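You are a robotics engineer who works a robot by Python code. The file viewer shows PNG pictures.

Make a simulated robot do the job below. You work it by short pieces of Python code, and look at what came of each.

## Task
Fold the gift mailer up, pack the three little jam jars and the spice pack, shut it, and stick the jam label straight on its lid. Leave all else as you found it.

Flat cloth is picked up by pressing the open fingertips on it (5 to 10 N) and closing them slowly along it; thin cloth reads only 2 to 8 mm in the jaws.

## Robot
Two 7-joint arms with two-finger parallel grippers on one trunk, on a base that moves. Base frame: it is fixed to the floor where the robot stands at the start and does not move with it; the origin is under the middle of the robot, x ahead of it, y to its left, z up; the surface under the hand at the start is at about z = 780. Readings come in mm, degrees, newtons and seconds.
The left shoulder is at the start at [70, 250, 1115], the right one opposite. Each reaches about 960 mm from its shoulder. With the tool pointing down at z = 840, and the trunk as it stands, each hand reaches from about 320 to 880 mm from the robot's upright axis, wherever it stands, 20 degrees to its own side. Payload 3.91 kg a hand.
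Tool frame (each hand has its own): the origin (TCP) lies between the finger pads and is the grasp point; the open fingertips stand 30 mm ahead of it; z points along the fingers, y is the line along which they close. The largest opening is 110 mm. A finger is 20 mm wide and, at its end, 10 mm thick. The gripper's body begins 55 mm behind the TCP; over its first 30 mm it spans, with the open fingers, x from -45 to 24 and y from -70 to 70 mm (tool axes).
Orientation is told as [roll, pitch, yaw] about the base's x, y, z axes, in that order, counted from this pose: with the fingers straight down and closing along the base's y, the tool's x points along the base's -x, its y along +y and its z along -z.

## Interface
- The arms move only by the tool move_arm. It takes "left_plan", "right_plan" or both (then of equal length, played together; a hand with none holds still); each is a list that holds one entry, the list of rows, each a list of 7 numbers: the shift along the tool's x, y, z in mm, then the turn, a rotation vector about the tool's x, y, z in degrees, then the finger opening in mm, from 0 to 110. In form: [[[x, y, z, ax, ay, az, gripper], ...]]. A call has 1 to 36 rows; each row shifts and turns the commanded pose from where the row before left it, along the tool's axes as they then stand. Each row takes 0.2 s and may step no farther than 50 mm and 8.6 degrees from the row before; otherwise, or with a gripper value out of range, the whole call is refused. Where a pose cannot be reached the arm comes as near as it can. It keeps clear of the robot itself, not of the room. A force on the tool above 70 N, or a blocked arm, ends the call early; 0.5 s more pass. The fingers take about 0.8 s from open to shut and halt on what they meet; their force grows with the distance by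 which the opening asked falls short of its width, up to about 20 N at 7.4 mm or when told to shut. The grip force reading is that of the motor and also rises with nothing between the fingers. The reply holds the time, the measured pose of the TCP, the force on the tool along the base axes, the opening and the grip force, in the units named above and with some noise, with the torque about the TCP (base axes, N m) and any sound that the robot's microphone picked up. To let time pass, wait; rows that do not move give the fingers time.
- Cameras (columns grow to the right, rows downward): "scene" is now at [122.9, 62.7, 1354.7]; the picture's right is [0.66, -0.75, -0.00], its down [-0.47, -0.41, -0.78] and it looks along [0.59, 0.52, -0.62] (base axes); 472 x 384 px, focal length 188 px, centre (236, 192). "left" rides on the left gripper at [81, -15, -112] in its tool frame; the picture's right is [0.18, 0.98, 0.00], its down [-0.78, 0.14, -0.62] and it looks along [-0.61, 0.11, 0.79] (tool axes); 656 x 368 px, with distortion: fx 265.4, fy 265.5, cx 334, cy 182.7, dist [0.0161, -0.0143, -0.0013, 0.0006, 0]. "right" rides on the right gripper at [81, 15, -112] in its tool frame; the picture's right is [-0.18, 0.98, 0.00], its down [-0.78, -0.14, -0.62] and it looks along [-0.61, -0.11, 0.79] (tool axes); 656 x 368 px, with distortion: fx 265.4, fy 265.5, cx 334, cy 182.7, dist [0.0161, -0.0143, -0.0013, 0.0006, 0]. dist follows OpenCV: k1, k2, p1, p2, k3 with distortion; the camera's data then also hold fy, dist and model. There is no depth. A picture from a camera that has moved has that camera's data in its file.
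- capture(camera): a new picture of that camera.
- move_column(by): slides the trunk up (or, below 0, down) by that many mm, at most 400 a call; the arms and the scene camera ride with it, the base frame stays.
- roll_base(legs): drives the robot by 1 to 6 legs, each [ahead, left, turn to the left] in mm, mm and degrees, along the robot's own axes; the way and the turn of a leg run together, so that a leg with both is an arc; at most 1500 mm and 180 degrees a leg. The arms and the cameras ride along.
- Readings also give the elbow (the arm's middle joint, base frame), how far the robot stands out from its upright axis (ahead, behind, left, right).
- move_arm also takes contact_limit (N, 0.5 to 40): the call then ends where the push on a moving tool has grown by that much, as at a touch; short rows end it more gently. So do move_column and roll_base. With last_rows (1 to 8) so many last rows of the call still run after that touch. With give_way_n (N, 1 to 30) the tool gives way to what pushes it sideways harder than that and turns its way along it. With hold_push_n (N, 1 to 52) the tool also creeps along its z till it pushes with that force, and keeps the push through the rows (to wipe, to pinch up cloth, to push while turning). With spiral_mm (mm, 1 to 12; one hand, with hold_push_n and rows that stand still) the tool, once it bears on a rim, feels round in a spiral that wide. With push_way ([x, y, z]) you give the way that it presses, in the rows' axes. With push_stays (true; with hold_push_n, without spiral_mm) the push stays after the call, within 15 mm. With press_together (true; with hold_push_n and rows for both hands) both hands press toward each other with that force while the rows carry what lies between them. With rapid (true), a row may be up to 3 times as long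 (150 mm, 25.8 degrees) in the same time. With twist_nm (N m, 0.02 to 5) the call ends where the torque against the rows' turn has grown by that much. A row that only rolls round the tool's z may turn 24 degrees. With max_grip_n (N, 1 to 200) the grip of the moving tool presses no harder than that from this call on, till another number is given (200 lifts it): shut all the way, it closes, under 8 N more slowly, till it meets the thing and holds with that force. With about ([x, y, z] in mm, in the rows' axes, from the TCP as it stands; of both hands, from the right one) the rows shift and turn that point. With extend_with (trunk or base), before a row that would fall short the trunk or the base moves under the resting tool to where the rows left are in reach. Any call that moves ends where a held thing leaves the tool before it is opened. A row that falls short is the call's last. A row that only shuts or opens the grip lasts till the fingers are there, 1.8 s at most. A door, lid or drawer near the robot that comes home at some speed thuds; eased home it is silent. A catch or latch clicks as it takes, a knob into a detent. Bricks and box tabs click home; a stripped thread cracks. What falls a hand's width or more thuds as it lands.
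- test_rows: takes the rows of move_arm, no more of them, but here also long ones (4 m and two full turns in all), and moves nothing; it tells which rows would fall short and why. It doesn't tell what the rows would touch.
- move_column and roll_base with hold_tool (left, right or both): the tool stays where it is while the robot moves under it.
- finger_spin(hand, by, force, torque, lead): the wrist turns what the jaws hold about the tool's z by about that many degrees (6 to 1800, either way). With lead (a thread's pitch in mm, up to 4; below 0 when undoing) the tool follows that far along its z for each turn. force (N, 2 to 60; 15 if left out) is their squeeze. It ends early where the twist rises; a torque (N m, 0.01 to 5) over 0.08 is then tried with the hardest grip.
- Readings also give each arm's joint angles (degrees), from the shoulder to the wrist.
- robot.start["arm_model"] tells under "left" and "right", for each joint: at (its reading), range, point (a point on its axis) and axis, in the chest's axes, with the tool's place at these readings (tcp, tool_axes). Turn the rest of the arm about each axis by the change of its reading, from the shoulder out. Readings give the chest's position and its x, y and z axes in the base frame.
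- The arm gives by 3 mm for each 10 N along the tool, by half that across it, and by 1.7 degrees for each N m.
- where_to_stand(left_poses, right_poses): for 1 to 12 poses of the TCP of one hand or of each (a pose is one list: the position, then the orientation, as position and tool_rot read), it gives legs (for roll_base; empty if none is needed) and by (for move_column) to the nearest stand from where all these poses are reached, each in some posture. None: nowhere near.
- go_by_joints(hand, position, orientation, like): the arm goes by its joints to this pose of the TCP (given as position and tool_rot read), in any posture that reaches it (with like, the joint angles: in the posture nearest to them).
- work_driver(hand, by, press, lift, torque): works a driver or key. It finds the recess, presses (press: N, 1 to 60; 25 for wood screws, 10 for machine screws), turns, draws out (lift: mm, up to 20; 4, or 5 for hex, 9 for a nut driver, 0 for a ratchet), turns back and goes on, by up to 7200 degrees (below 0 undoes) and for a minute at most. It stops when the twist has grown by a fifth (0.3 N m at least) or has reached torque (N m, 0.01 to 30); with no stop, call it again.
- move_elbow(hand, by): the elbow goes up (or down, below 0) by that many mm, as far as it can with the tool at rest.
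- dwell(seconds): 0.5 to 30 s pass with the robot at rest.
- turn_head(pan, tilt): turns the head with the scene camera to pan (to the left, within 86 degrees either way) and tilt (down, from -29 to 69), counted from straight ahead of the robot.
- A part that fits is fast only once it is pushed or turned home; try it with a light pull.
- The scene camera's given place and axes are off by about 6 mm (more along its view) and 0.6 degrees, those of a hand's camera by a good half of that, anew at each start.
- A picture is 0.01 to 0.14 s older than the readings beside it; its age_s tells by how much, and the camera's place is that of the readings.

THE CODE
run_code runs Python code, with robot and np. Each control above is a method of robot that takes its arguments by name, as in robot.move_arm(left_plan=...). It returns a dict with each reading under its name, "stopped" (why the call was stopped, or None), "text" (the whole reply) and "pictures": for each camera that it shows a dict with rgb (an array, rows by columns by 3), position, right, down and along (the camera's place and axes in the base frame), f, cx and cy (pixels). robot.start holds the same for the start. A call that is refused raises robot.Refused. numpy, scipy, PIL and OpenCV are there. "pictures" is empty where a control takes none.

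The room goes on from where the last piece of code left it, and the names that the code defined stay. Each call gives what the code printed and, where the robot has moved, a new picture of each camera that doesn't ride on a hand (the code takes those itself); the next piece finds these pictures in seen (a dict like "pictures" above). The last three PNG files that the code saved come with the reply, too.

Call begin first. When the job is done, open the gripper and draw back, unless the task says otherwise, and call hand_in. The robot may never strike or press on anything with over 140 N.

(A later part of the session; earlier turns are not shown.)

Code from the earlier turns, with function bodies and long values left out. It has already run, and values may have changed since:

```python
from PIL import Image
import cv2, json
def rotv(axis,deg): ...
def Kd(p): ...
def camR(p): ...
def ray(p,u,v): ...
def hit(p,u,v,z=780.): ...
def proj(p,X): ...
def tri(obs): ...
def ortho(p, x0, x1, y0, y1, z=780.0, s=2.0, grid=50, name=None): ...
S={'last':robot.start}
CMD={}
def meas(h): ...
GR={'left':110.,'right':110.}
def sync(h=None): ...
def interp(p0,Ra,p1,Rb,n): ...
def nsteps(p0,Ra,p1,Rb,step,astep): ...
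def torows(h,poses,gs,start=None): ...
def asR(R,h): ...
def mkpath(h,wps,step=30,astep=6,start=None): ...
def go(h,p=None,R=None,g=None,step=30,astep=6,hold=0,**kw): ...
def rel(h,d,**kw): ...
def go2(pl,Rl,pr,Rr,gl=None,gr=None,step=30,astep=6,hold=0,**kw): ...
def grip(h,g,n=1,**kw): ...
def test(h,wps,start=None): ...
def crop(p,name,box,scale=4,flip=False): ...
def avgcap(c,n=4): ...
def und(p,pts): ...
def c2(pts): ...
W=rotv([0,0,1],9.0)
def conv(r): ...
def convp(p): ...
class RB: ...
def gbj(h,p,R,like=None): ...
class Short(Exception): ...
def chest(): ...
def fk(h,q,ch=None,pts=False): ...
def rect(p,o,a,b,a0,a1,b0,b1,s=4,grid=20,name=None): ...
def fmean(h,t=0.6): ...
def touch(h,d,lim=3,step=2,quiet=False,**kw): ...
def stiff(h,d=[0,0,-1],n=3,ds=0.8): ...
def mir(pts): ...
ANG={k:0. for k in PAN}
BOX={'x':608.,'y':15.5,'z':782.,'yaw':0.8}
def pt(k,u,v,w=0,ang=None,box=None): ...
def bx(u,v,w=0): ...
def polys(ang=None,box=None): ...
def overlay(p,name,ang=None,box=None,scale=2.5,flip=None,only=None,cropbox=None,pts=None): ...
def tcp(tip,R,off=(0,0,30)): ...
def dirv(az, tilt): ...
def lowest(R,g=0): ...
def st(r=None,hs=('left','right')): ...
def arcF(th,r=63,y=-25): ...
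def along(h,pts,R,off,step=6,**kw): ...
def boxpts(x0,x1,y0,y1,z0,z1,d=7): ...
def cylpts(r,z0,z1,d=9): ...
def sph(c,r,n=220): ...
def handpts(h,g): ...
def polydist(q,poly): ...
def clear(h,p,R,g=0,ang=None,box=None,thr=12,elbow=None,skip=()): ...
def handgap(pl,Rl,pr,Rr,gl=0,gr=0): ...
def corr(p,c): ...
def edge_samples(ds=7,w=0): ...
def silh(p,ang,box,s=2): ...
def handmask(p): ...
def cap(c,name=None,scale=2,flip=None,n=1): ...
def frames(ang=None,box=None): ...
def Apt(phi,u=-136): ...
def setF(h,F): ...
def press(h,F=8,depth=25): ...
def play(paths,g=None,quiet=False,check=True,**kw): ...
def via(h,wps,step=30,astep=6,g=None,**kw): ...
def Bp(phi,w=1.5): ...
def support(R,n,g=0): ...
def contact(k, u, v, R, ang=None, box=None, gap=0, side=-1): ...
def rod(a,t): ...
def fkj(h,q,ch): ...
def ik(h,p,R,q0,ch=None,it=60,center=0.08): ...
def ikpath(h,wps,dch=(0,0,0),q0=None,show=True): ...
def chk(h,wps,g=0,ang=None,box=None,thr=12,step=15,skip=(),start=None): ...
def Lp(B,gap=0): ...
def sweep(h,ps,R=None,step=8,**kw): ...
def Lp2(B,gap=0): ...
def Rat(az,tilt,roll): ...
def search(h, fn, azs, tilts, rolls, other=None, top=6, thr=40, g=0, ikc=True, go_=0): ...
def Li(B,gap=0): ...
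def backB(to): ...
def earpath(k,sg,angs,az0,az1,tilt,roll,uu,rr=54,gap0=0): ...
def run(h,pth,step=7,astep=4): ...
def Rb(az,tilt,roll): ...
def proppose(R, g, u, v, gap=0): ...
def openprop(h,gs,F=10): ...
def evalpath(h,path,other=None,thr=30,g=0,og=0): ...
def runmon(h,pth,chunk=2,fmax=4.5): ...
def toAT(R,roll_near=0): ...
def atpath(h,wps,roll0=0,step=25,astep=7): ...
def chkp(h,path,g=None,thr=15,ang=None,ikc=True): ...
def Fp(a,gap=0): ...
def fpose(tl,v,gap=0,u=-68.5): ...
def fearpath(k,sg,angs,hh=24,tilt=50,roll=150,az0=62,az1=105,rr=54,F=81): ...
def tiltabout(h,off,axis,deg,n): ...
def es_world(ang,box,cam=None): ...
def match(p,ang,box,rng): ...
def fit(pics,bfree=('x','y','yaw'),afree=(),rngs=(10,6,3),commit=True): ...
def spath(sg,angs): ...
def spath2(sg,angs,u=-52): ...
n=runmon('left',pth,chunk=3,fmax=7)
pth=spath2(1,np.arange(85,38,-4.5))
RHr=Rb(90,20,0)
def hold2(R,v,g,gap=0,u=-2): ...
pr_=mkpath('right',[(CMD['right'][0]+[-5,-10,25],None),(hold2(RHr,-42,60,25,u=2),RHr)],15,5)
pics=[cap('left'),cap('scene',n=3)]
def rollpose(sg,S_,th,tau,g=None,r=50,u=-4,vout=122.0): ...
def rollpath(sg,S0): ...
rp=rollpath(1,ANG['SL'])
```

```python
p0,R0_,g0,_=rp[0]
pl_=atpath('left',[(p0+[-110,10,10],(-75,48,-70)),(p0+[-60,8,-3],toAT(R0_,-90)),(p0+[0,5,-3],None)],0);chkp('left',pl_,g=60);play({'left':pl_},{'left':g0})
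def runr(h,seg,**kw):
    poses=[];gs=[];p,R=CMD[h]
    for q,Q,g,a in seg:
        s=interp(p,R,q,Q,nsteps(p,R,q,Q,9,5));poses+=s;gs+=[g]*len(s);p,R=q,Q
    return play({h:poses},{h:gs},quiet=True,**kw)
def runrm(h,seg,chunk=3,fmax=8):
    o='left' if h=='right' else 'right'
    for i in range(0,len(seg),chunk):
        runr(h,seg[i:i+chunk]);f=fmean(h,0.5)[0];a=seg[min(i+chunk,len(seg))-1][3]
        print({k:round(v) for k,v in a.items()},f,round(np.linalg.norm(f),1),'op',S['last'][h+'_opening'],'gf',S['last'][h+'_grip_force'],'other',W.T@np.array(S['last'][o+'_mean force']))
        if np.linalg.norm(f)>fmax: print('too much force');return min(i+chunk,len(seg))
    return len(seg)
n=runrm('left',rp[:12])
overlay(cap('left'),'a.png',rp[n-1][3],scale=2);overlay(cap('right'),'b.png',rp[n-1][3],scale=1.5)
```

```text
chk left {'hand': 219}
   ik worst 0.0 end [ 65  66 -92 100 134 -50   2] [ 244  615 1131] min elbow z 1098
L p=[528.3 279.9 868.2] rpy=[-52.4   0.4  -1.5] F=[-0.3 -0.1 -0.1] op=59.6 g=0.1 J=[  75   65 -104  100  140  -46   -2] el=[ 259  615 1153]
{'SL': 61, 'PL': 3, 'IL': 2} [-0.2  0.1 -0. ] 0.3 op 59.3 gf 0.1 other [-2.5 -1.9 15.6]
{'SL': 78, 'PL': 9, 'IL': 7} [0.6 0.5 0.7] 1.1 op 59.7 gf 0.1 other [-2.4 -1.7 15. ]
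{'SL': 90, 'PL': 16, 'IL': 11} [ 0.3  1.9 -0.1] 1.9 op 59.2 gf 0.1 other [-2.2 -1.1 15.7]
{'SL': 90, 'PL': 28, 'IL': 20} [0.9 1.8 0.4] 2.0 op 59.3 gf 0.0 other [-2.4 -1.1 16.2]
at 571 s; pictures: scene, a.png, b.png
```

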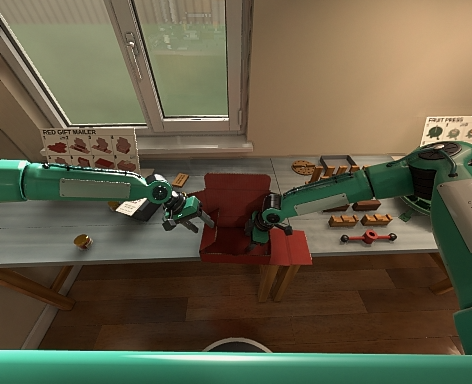

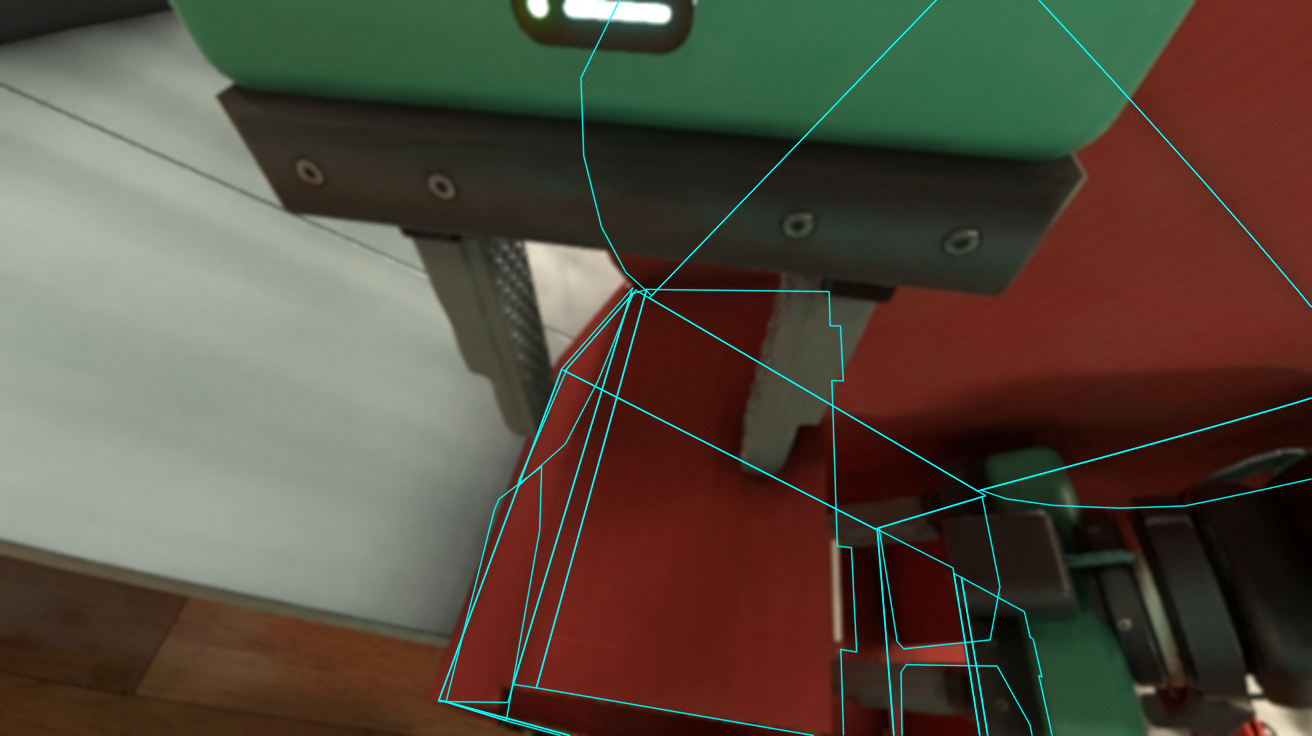

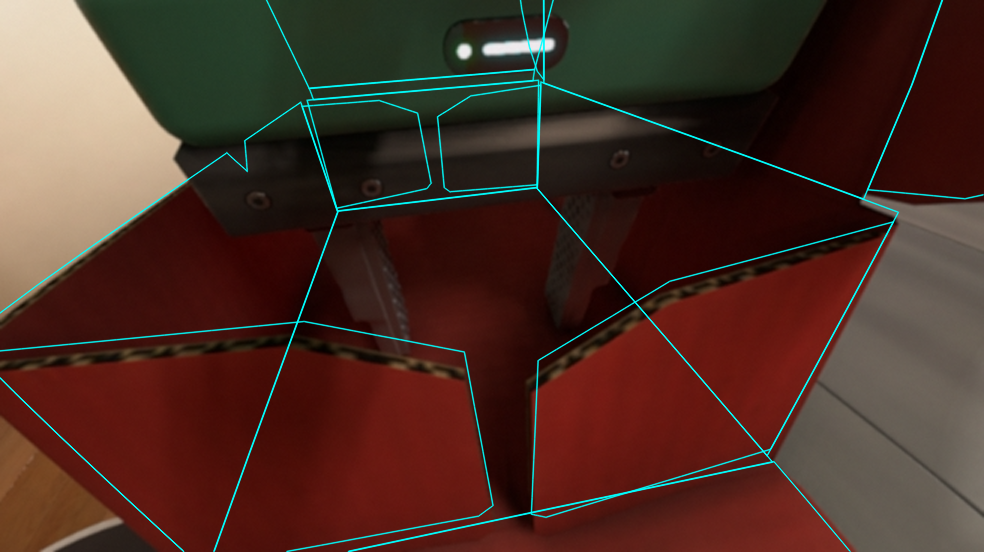

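```python
def rollpath(sg,S0,vout=123.5):
    g90=rollpose(sg,90,90,25,vout=vout)[2];out=[]
    for S_ in np.linspace(S0-6,90,8): out.append(rollpose(sg,S_,np.interp(S_,[S0,S0+12,90],[0,12,20]),np.interp(S_,[S0,90],[52,35]),g90))
    for th in np.arange(27,90,7): out.append(rollpose(sg,90,th,np.interp(th,[20,90],[35,25]),g90))
    for th in np.arange(90,181,6): out.append(rollpose(sg,90,th,np.interp(th,[90,135,175],[25,12,0]),vout=vout))
    # keep opening changes at 3 mm or more
    res=[];gl=g90
    for p,R,g,a in out:
        if abs(g-gl)>=3.2: gl=g
        e=R[:,1]*np.sign(R[1,1]*sg);res.append((p+e*(gl-g)/2,R,gl,a))
    return res
rp=rollpath(1,55.1);print([(round(a['PL']+a['IL']),round(g)) for p,R,g,a in rp])
n=runrm('left',rp[12:21])
overlay(cap('left'),'a.png',rp[12+n-1][3],scale=2);overlay(cap('scene',n=2),'c.png',rp[12+n-1][3],scale=6,cropbox=(160,170,320,280))
```

```text
[(0, 62), (0, 62), (6, 62), (12, 62), (14, 62), (16, 62), (18, 62), (20, 62), (27, 62), (34, 62), (41, 62), (48, 62), (55, 62), (62, 62), (69, 62), (76, 62), (83, 62), (90, 62), (96, 62), (102, 62), (108, 62), (114, 57), (120, 57), (126, 52), (132, 52), (138, 46), (144, 42), (150, 38), (156, 33), (162, 29), (168, 24), (174, 19), (180, 14)]
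{'SL': 90, 'PL': 40, 'IL': 29} [-0.8  0.2  2.4] 2.5 op 62.4 gf 0.2 other [-1.7 -0.3 15.6]
{'SL': 90, 'PL': 52, 'IL': 38} [ 0.8 -0.5  2.1] 2.3 op 62.4 gf 0.1 other [-2.1 -0.5 15.7]
{'SL': 90, 'PL': 63, 'IL': 45} [ 0.6 -0.2  1.4] 1.5 op 62.4 gf 0.6 other [-2.1 -0.3 14.8]
at 576 s; pictures: scene, a.png, c.png
```

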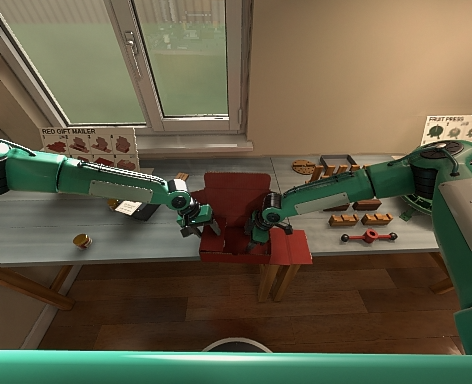

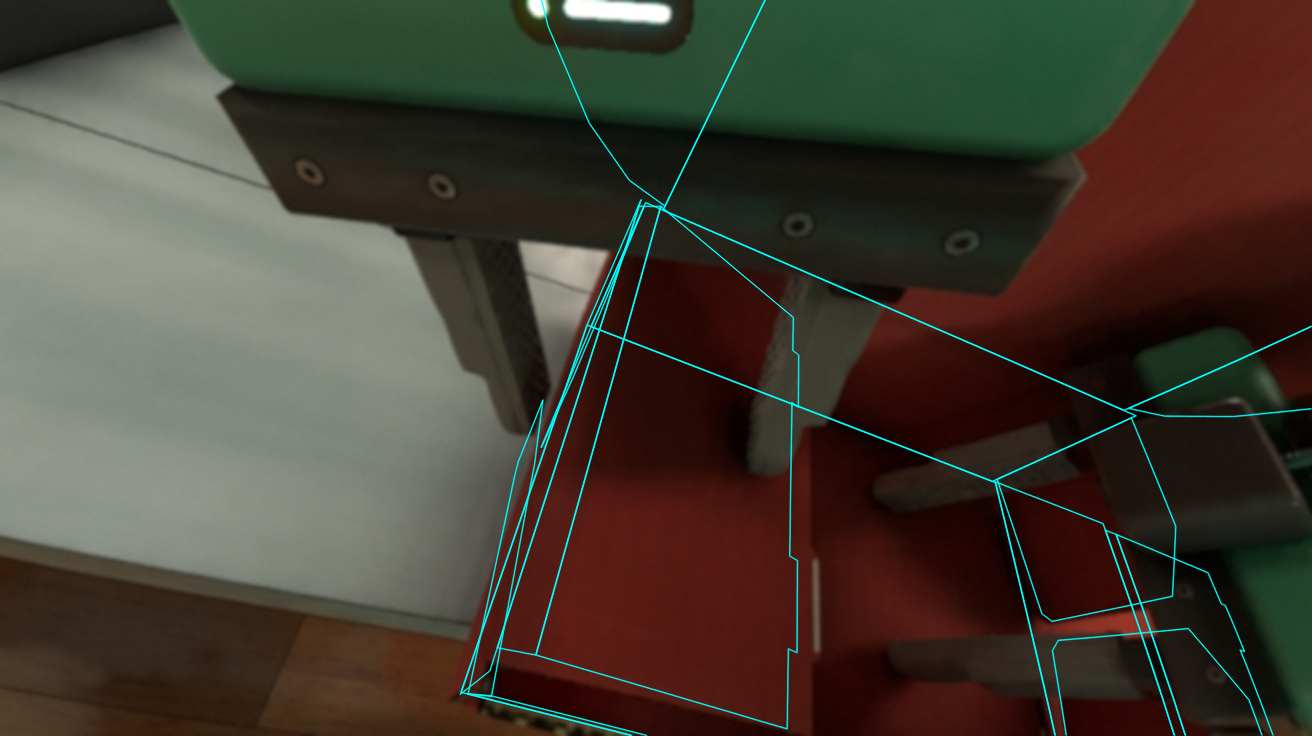

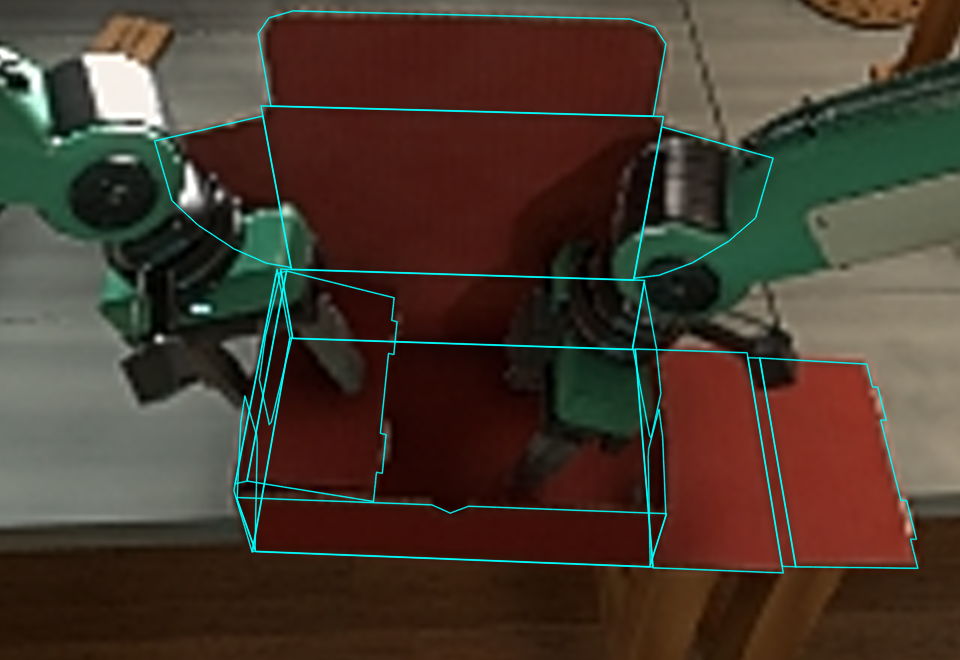

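```python
setF('right',9)
n=runrm('left',rp[21:30],chunk=3,fmax=9)
overlay(cap('left'),'a.png',rp[21+n-1][3],scale=2)
```

```text
hold right F [-2.2 -0.3  8.2] p [526.5 -34.6 814.6]
{'SL': 90, 'PL': 73, 'IL': 53} [-1.3  3.3  2.8] 4.5 op 50.7 gf 2.3 other [-1.7 -0.3  8.5]
{'SL': 90, 'PL': 84, 'IL': 60} [ 0.1 -0.1  2.8] 2.8 op 42.5 gf 1.5 other [-1.3  0.7  8.5]
STOPPED: stopped in row 3 (left hand): the held thing left the tool; the commanded pose is now the 
Traceback (most recent call last):
  File "code85", line 2, in <module>
    n=runrm('left',rp[21:30],chunk=3,fmax=9)
  File "code83", line 11, in runrm
    runr(h,seg[i:i+chunk]);f=fmean(h,0.5)[0];a=seg[min(i+chunk,len(seg))-1][3]
    ~~~~^^^^^^^^^^^^^^^^^^
  File "code83", line 7, in runr
    return play({h:poses},{h:gs},quiet=True,**kw)
  File "code30", line 37, in play
    if r['stopped'] and 'contact_limit' not in kw: raise Short(r['stopped'])
                                                   ^^^^^^^^^^^^^^^^^^^^^^^^^
Short: stopped in row 3 (left hand): the held thing left the tool; the commanded pose is now the measured one
at 582 s; pictures: scene
```

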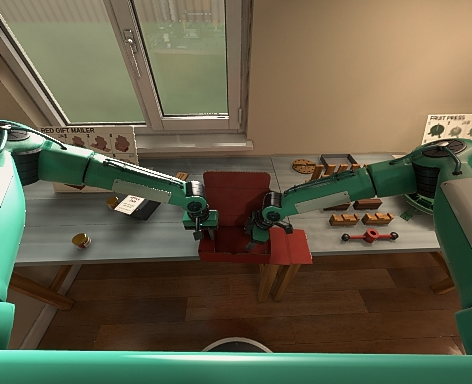

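```python
print(fmean('left'));st();print(GR,rp[29][0],rp[29][2])
overlay(cap('left'),'a.png',rp[29][3],scale=2.5);cap('right','b.png')
```

```text
(array([-0.3, -0.3,  0.2]), array([524.9, 126.3, 845. ]))
L p=[524.9 126.3 845. ] rpy=[-4.3  0.7 -1.6] F=[-0.6 -0.7  0.5] op=29.6 g=2.8 J=[  98   29 -126  108   89  -53   75] el=[ 436  441 1237]
R p=[527.1 -35.3 814.1] rpy=[  0.1 -20.1  87.9] F=[-0.7  0.1  1. ] op=59.9 g=0.0 J=[  92   26 -125  104   87  -37  -11] el=[ 445 -400 1204]
{'left': 28.56718222804904, 'right': 60} [522.1 127.2 841. ] 28.56718222804904
at 583 s; pictures: scene, a.png, b.png
```

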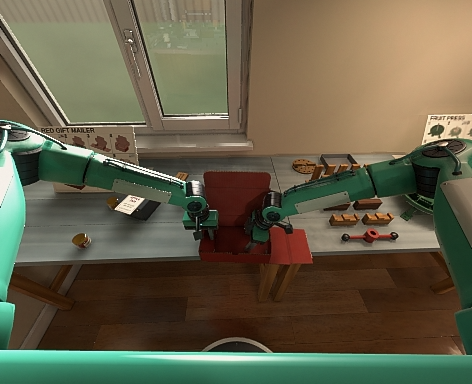

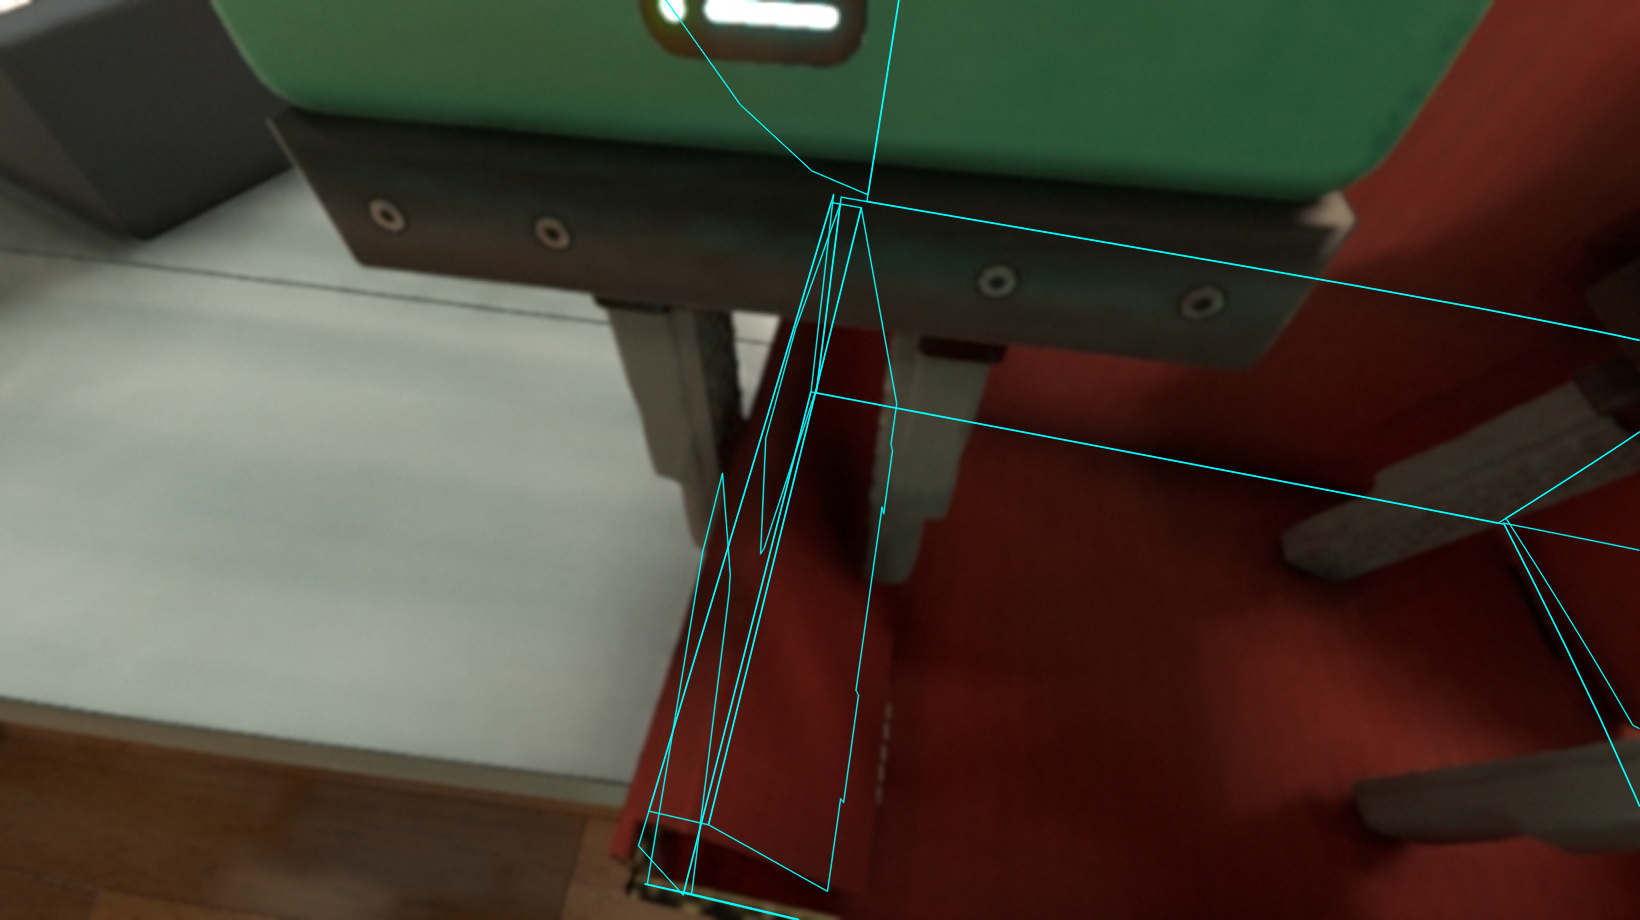

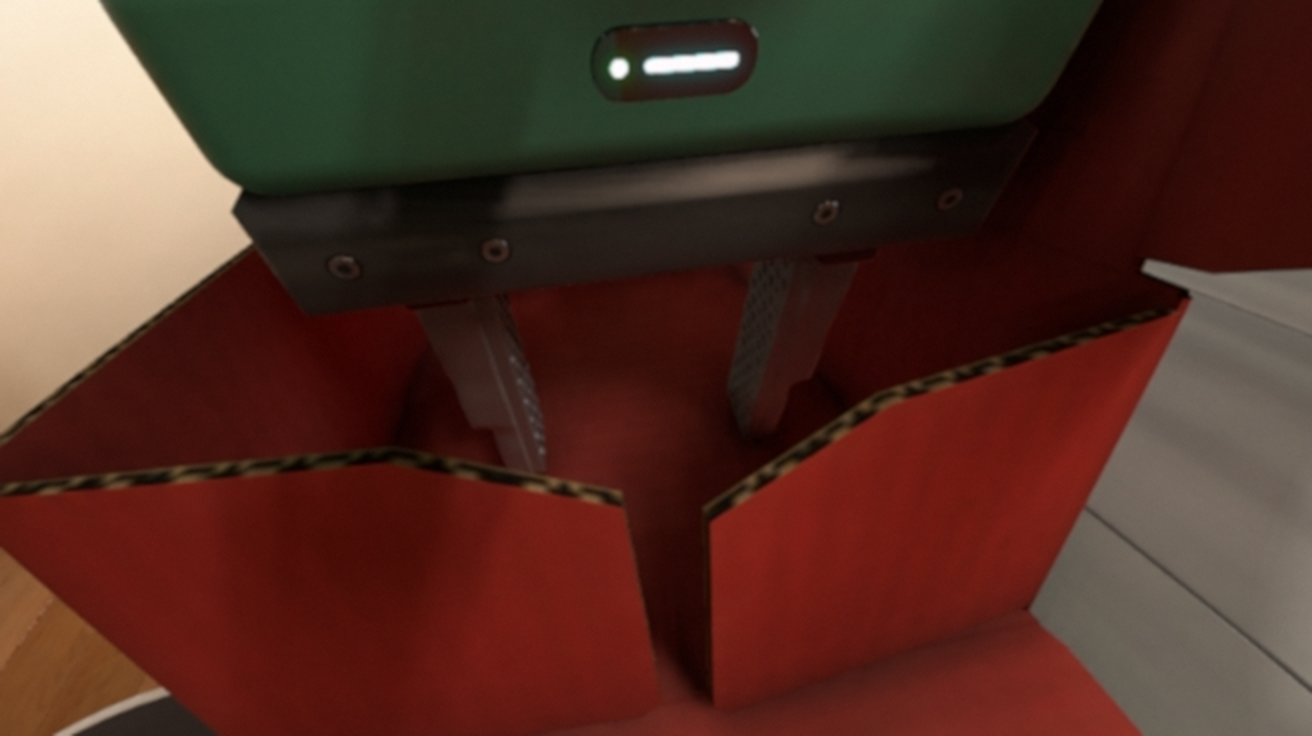

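```python
sync();setF('right',8)
def safe(f,*a,**k):
    try: return f(*a,**k)
    except Short as e:
        print('Short:',e);sync();return None
for i in range(29,len(rp)):
    safe(runr,'left',rp[i:i+1]);f=fmean('left',0.5)[0];print(i,round(rp[i][2]),f,S['last']['left_opening'],S['last']['left_grip_force'],W.T@np.array(S['last']['right_mean force']))
overlay(cap('left'),'a.png',rp[-1][3],scale=2.5)
```

```text
hold right F [-1.2 -1.5  9.2] p [527.1 -35.3 813.9]
29 29 [ 0.6 -0.9  0.5] 28.5 1.2 [-1.2 -1.7  8.8]
30 24 [-0.3 -0.7  4.1] 24.7 2.5 [-0.2 -0.6  8.9]
31 19 [ 1.5 -2.9  6. ] 22.8 10.6 [-0.4 -0.1  9.6]
32 14 [ 1.  -6.1  8. ] 22.2 19.5 [0.3 0.2 9. ]
at 591 s; pictures: scene, a.png
```

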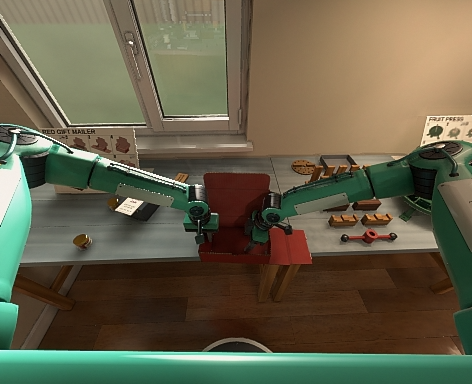

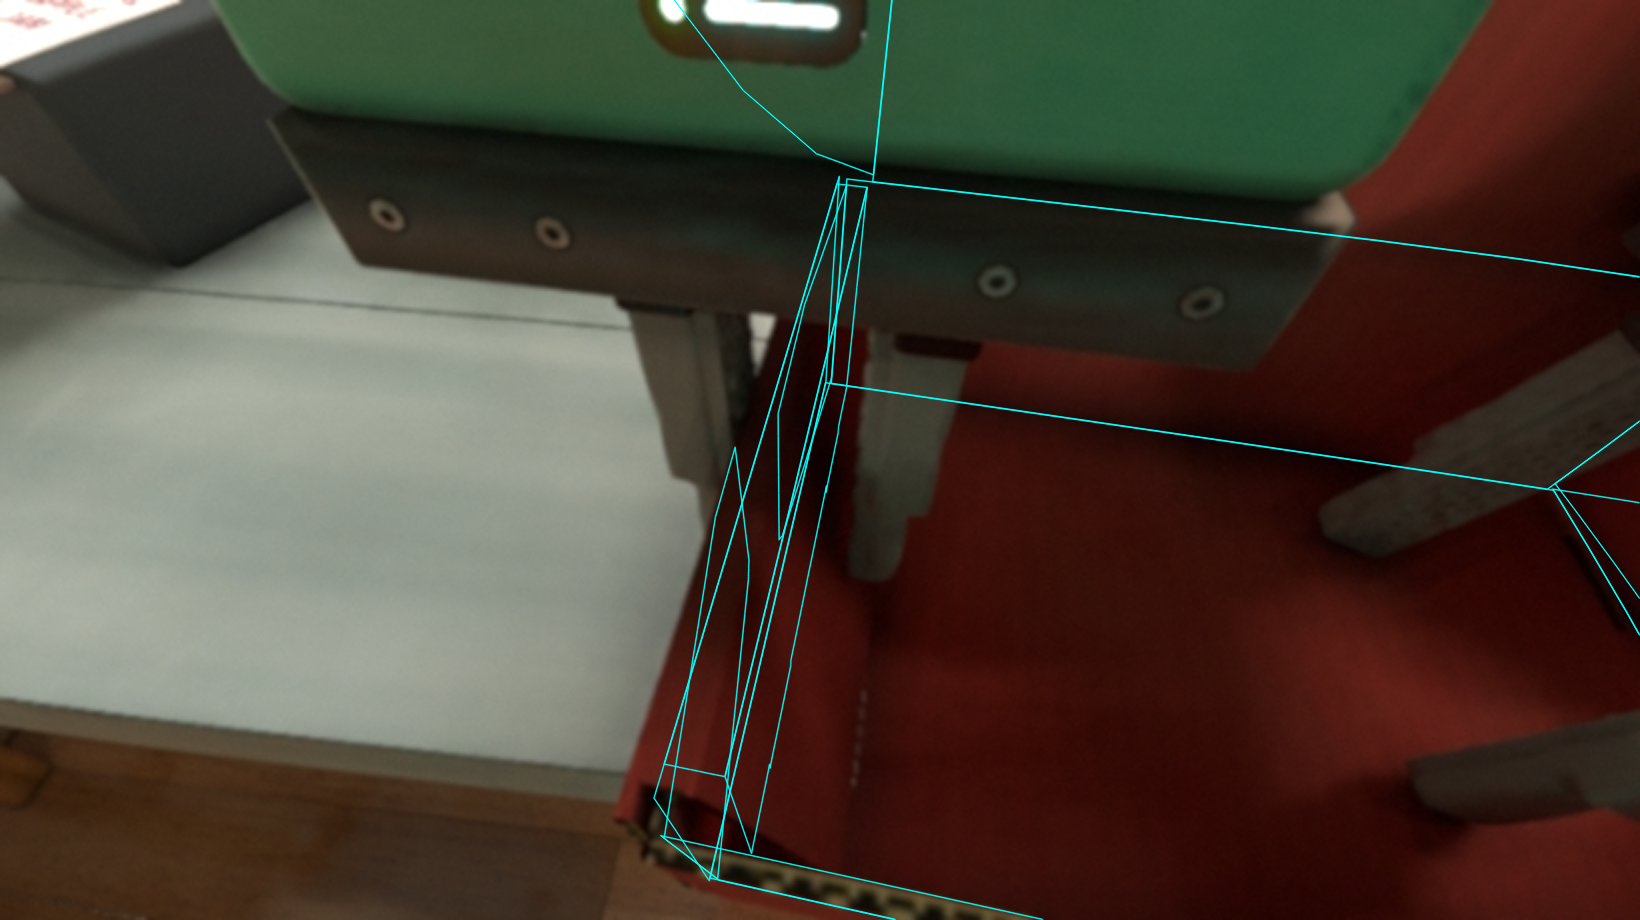

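```python
def zoom(p,name,box,scale=5,gain=1.8,flip=None):
    im=np.clip(255*(p['rgb']/255.*gain)**0.85,0,255).astype(np.uint8)
    if flip or (flip is None and 'dist' in p and p['down'][2]>0): im=im[::-1,::-1]
    im=cv2.resize(np.ascontiguousarray(im[box[1]:box[3],box[0]:box[2]]),None,fx=scale,fy=scale,interpolation=cv2.INTER_CUBIC)
    if name: Image.fromarray(im).save(name)
    return im
p=cap('left',n=4);zoom(p,'a.png',(220,180,420,368),6,2.2)
sync('left');grip('left',20,quiet=True);print(fmean('left'))
im=overlay(p,None,{'SL':90,'PL':100,'IL':62},scale=6,only=['SL','PL','IL','F','base'],cropbox=(220,180,420,368));Image.fromarray(np.ascontiguousarray(im)).save('b.png')
```

```text
(array([ 1.1,  2.5, -0.2]), array([522. , 127.9, 841. ]))
at 593 s; pictures: scene, a.png, b.png
```

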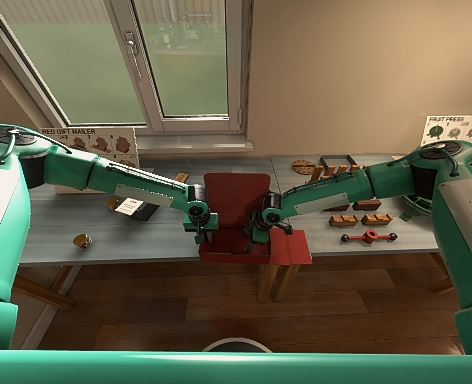

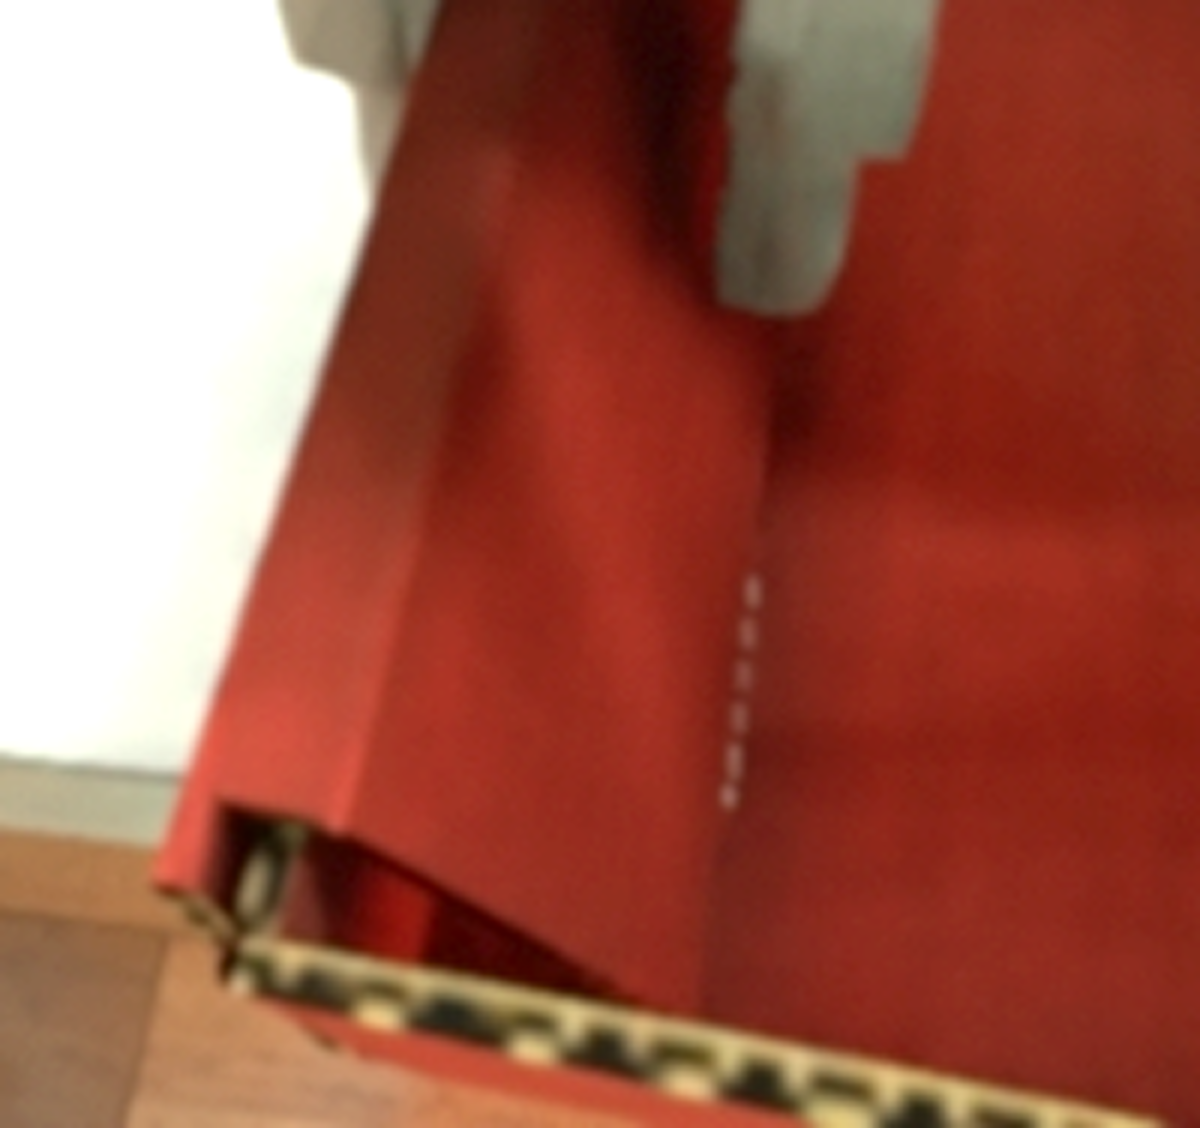

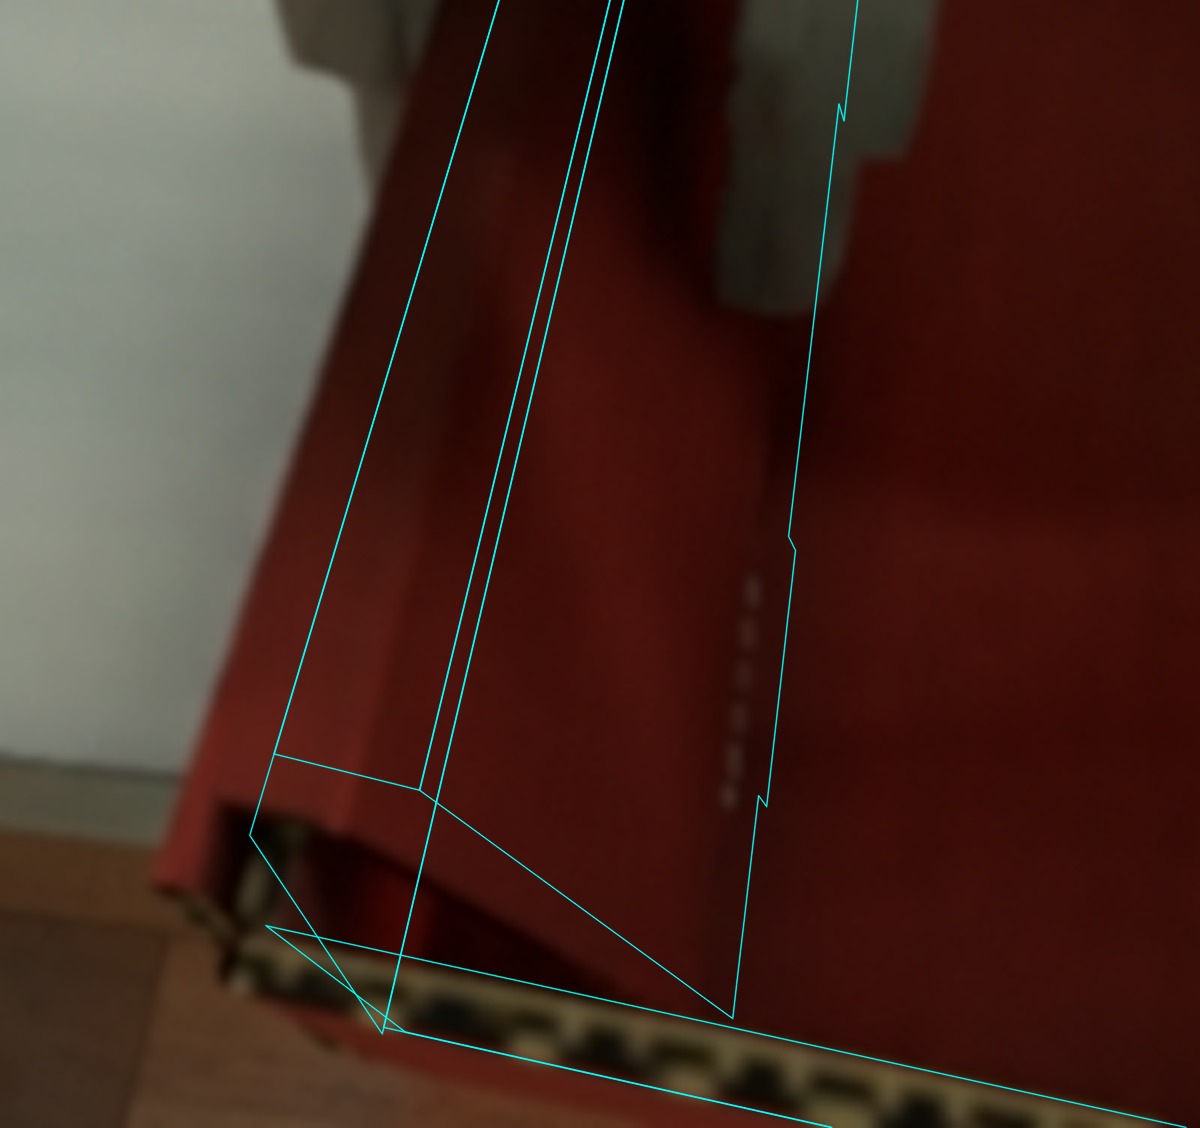

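```python
print(S['last']['left_opening'],S['last']['left_grip_force']);setF('right',18)
def bloc(h):
    R,t=frames()['base'];return R.T@(meas(h)[0]-t)
def pinchpose(sg,g,tau,ztip,vout=123.5,u=-4):
    R=Rb(-90*sg,tau if abs(tau)>1e-3 else 1e-3,-90*sg);e=R[:,1]*np.sign(R[1,1]*sg)
    return bx(u,sg*vout,ztip)-e*g/2-30*R[:,2],R
def pinch(h,sg,g,tau,ztip,vout=123.5,gcmd=None,u=-4):
    p,R=pinchpose(sg,g,tau,ztip,vout,u);gc=g if gcmd is None else gcmd
    safe(lambda:play({h:mkpath(h,[(p,R)],3,2)+[(p,R)]},{h:gc},quiet=True,check=False))
    f=fmean(h,0.5)[0];print('g',g,gc,'tau',tau,'z',ztip,'F',f,'op',S['last'][h+'_opening'],'gf',S['last'][h+'_grip_force'],bloc(h))
pinch('left',1,29,0,28.5)
pinch('left',1,25,1,29.5)
pinch('left',1,21.5,4,31)
pinch('left',1,19,5,32.5,gcmd=17.5)
zoom(cap('left',n=2),'a.png',(220,180,420,368),5,2.2)
```

```text
21.5 5.0
hold right F [-1.2 -2.5 16.5] p [527.1 -35.2 813.8]
g 29 29 tau 0 z 28.5 F [-0.8 -2.3  0.4] op 29.4 gf 1.3 [ -6.3 112.3  54.7]
g 25 25 tau 1 z 29.5 F [ 0.1 -6.1 -0.9] op 26.8 gf 2.8 [ -4.  115.2  55.1]
g 21.5 21.5 tau 4 z 31 F [ 1.7 -7.3 -1.3] op 23.5 gf 3.8 [ -6.  118.6  58.7]
g 19 17.5 tau 5 z 32.5 F [ 0.9 -7.5  0. ] op 20.4 gf 7.6 [ -4.  120.6  59. ]
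at 599 s; pictures: scene, a.png
```

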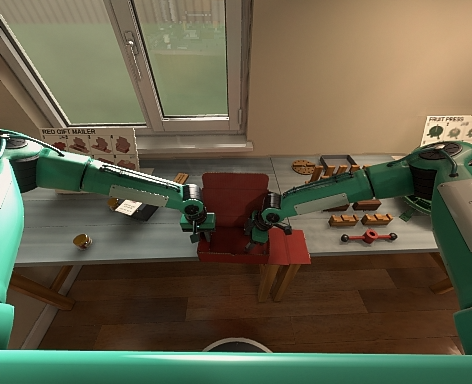

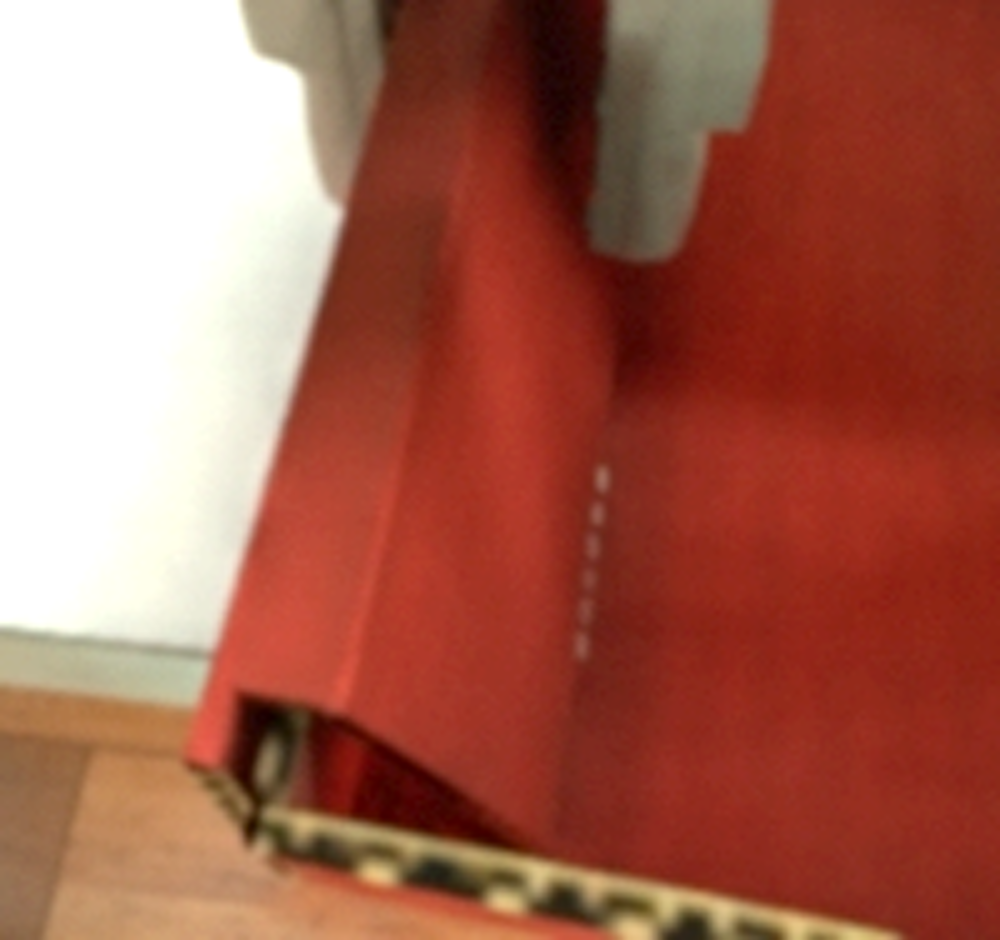

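```python
ANG.update(SL=90,PL=95,IL=72,FEL=90,BEL=90)
p=cap('left',n=3);ps=cap('scene',n=3);fit([ps],afree=('B',))
def ovz(p,ang,box,scale=5,gain=2.2,only=None,pts=None,bx_=None):
    q=dict(p);q['rgb']=np.clip(255*(p['rgb']/255.*gain)**0.85,0,255).astype(np.uint8)
    return np.ascontiguousarray(overlay(q,None,ang,bx_,scale=scale,only=only,cropbox=box,pts=pts))
ims=[ovz(p,{'IL':a},(230,180,390,368),5,only=['SL','PL','IL','F'],pts=[bx(u,v,1.5) for u in(-56,-25) for v in(112.5,117)]) for a in(70,76)]
Image.fromarray(np.hstack(ims)).save('a.png');print(bloc('left'))
```

```text
fit n [178] med 0.29 {'x': 524.4, 'y': 23.9, 'yaw': -2.2} {'B': (89.2, 0)}
[ -6.3 112.5  59. ]
at 599 s; pictures: a.png
```

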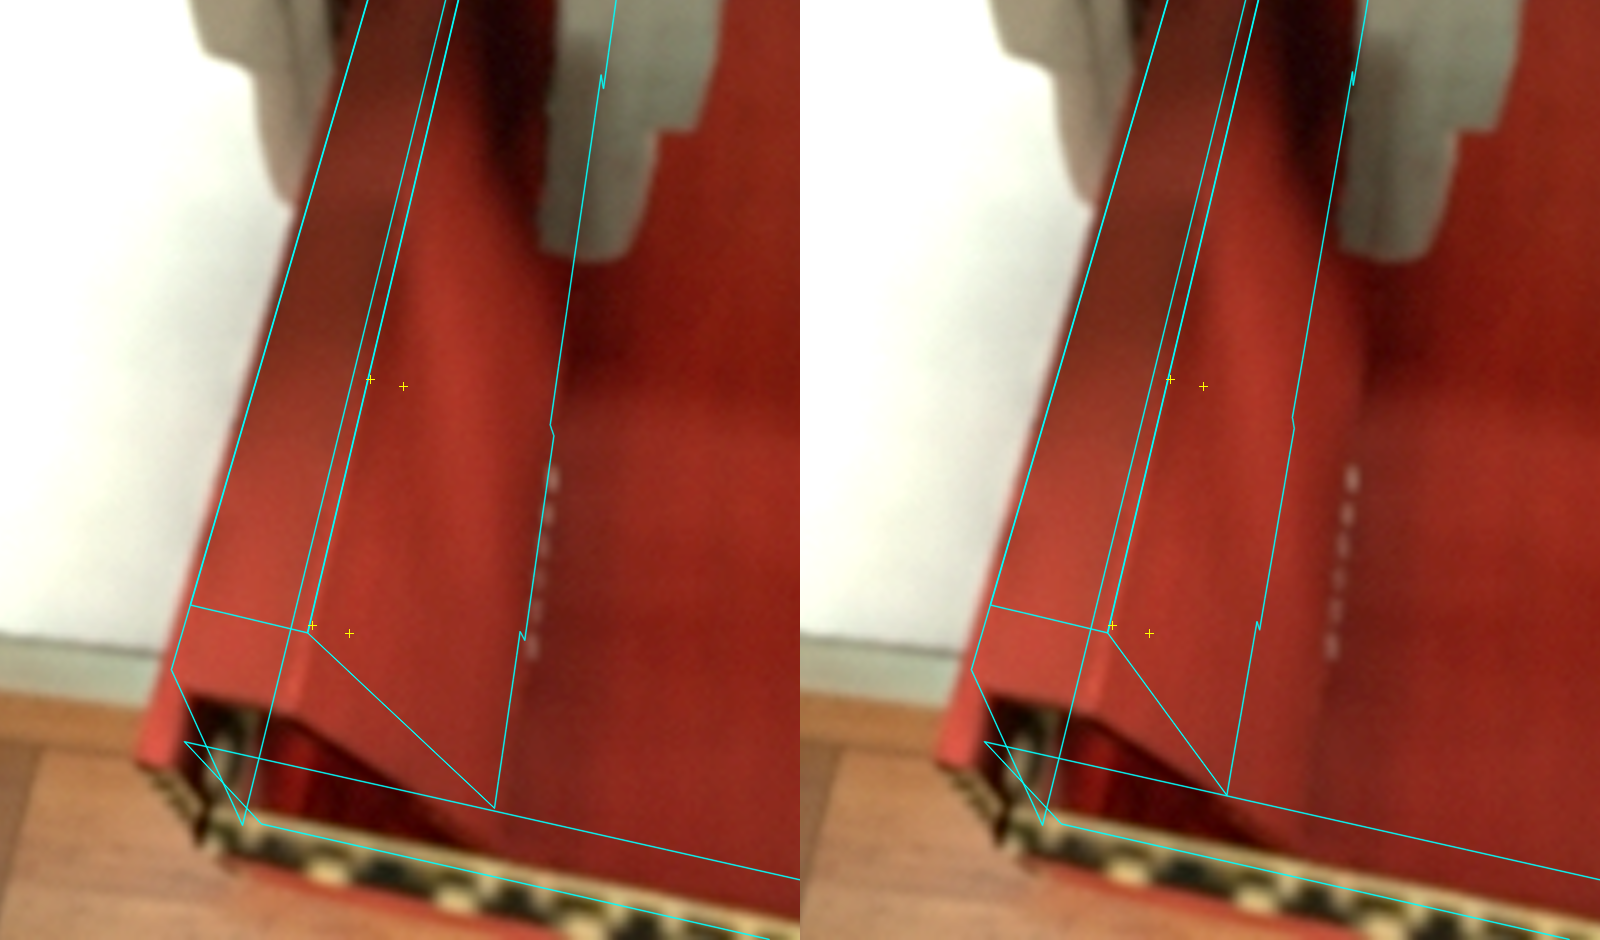

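```python
BOX['x']=522.5
pinch('left',1,30,1,30,vout=125);setF('right',8)
pinch('left',1,38,0,22,vout=125.5)
pinch('left',1,38,0,8,vout=125.5)
for g in(32,27,22,17): pinch('left',1,g,0,8.3,vout=123.2,gcmd=g-2 if g>20 else 10)
print(S['last']['text'][-200:])
zoom(cap('left',n=2),'a.png',(200,150,440,368),4,2.2)
```

```text
g 30 30 tau 1 z 30 F [-1.1 -4.   3.4] op 30.7 gf 1.9 [ -4.9 116.   58.4]
hold right F [-0.   4.   8.7] p [527.7 -33.8 814.4]
g 38 38 tau 0 z 22 F [-0.1 -0.8  0.2] op 38.2 gf 0.6 [ -4.9 113.   49. ]
g 38 38 tau 0 z 8 F [-0.4 -4.3  3.4] op 38.8 gf 2.2 [ -4.4 110.8  35.4]
g 32 30 tau 0 z 8.3 F [ 1.1 -6.1  1.1] op 31.5 gf 3.0 [ -4.7 110.7  35.3]
g 27 25 tau 0 z 8.3 F [ 0.8 -6.3  1.1] op 27.3 gf 5.5 [ -4.7 114.1  35.2]
g 22 20 tau 0 z 8.3 F [ 1.2 -5.5  3.3] op 21.8 gf 4.6 [ -4.9 117.1  36. ]
g 17 10 tau 0 z 8.3 F [ 1.3 -3.9  4.1] op 13.7 gf 10.3 [ -5.3 121.1  35.4]
9.1]
stands out: [572.0, 290.0, 513.0, 489.0]
chest position: [14.5, 12.2, 1207.7]
chest axes: [[0.9876, 0.1568, -0.0033], [-0.1568, 0.9876, 0.0001], [0.0032, 0.0004, 1.0]]
head pan, tilt: [0.0, 44.9]
at 611 s; pictures: scene, a.png
```

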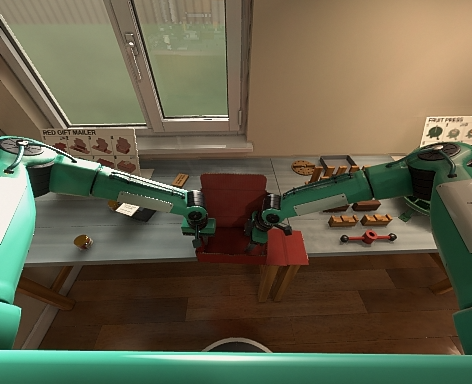

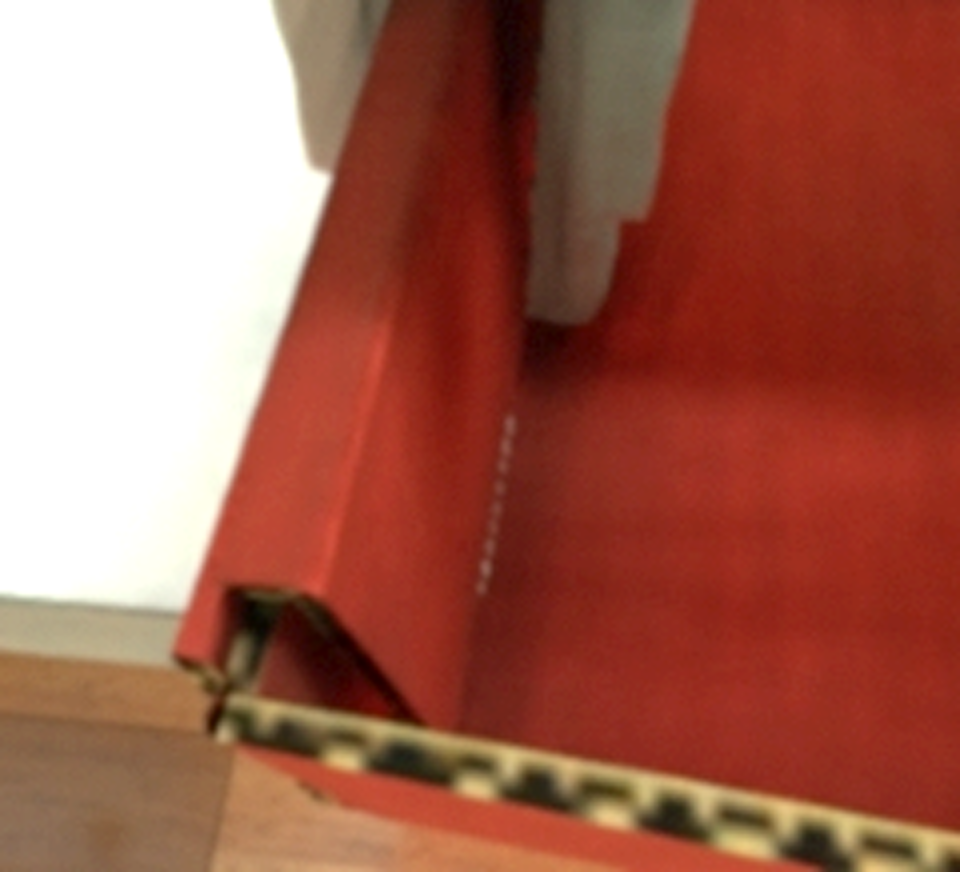

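```python
sync('left')
r=safe(lambda:play({'left':[(CMD['left'][0]+[0,1.5,0.5],CMD['left'][1])]*4},{'left':0},check=False))
print(fmean('left'),S['last']['left_opening'],S['last']['left_grip_force'])
zoom(cap('left',n=2),'a.png',(200,150,440,368),4,2.2)
```

```text
L p=[522.2 145.6 818.4] rpy=[ 0.5  0.2 -2.2] F=[-0.9 -3.   1.4] op=8.9 g=20.2 J=[  93   29 -125  106   82  -57   76] el=[ 437  441 1213]
(array([-1.1, -2.3,  2.3]), array([522.3, 145.6, 818.3])) 8.9 20.1
at 612 s; pictures: scene, a.png
```

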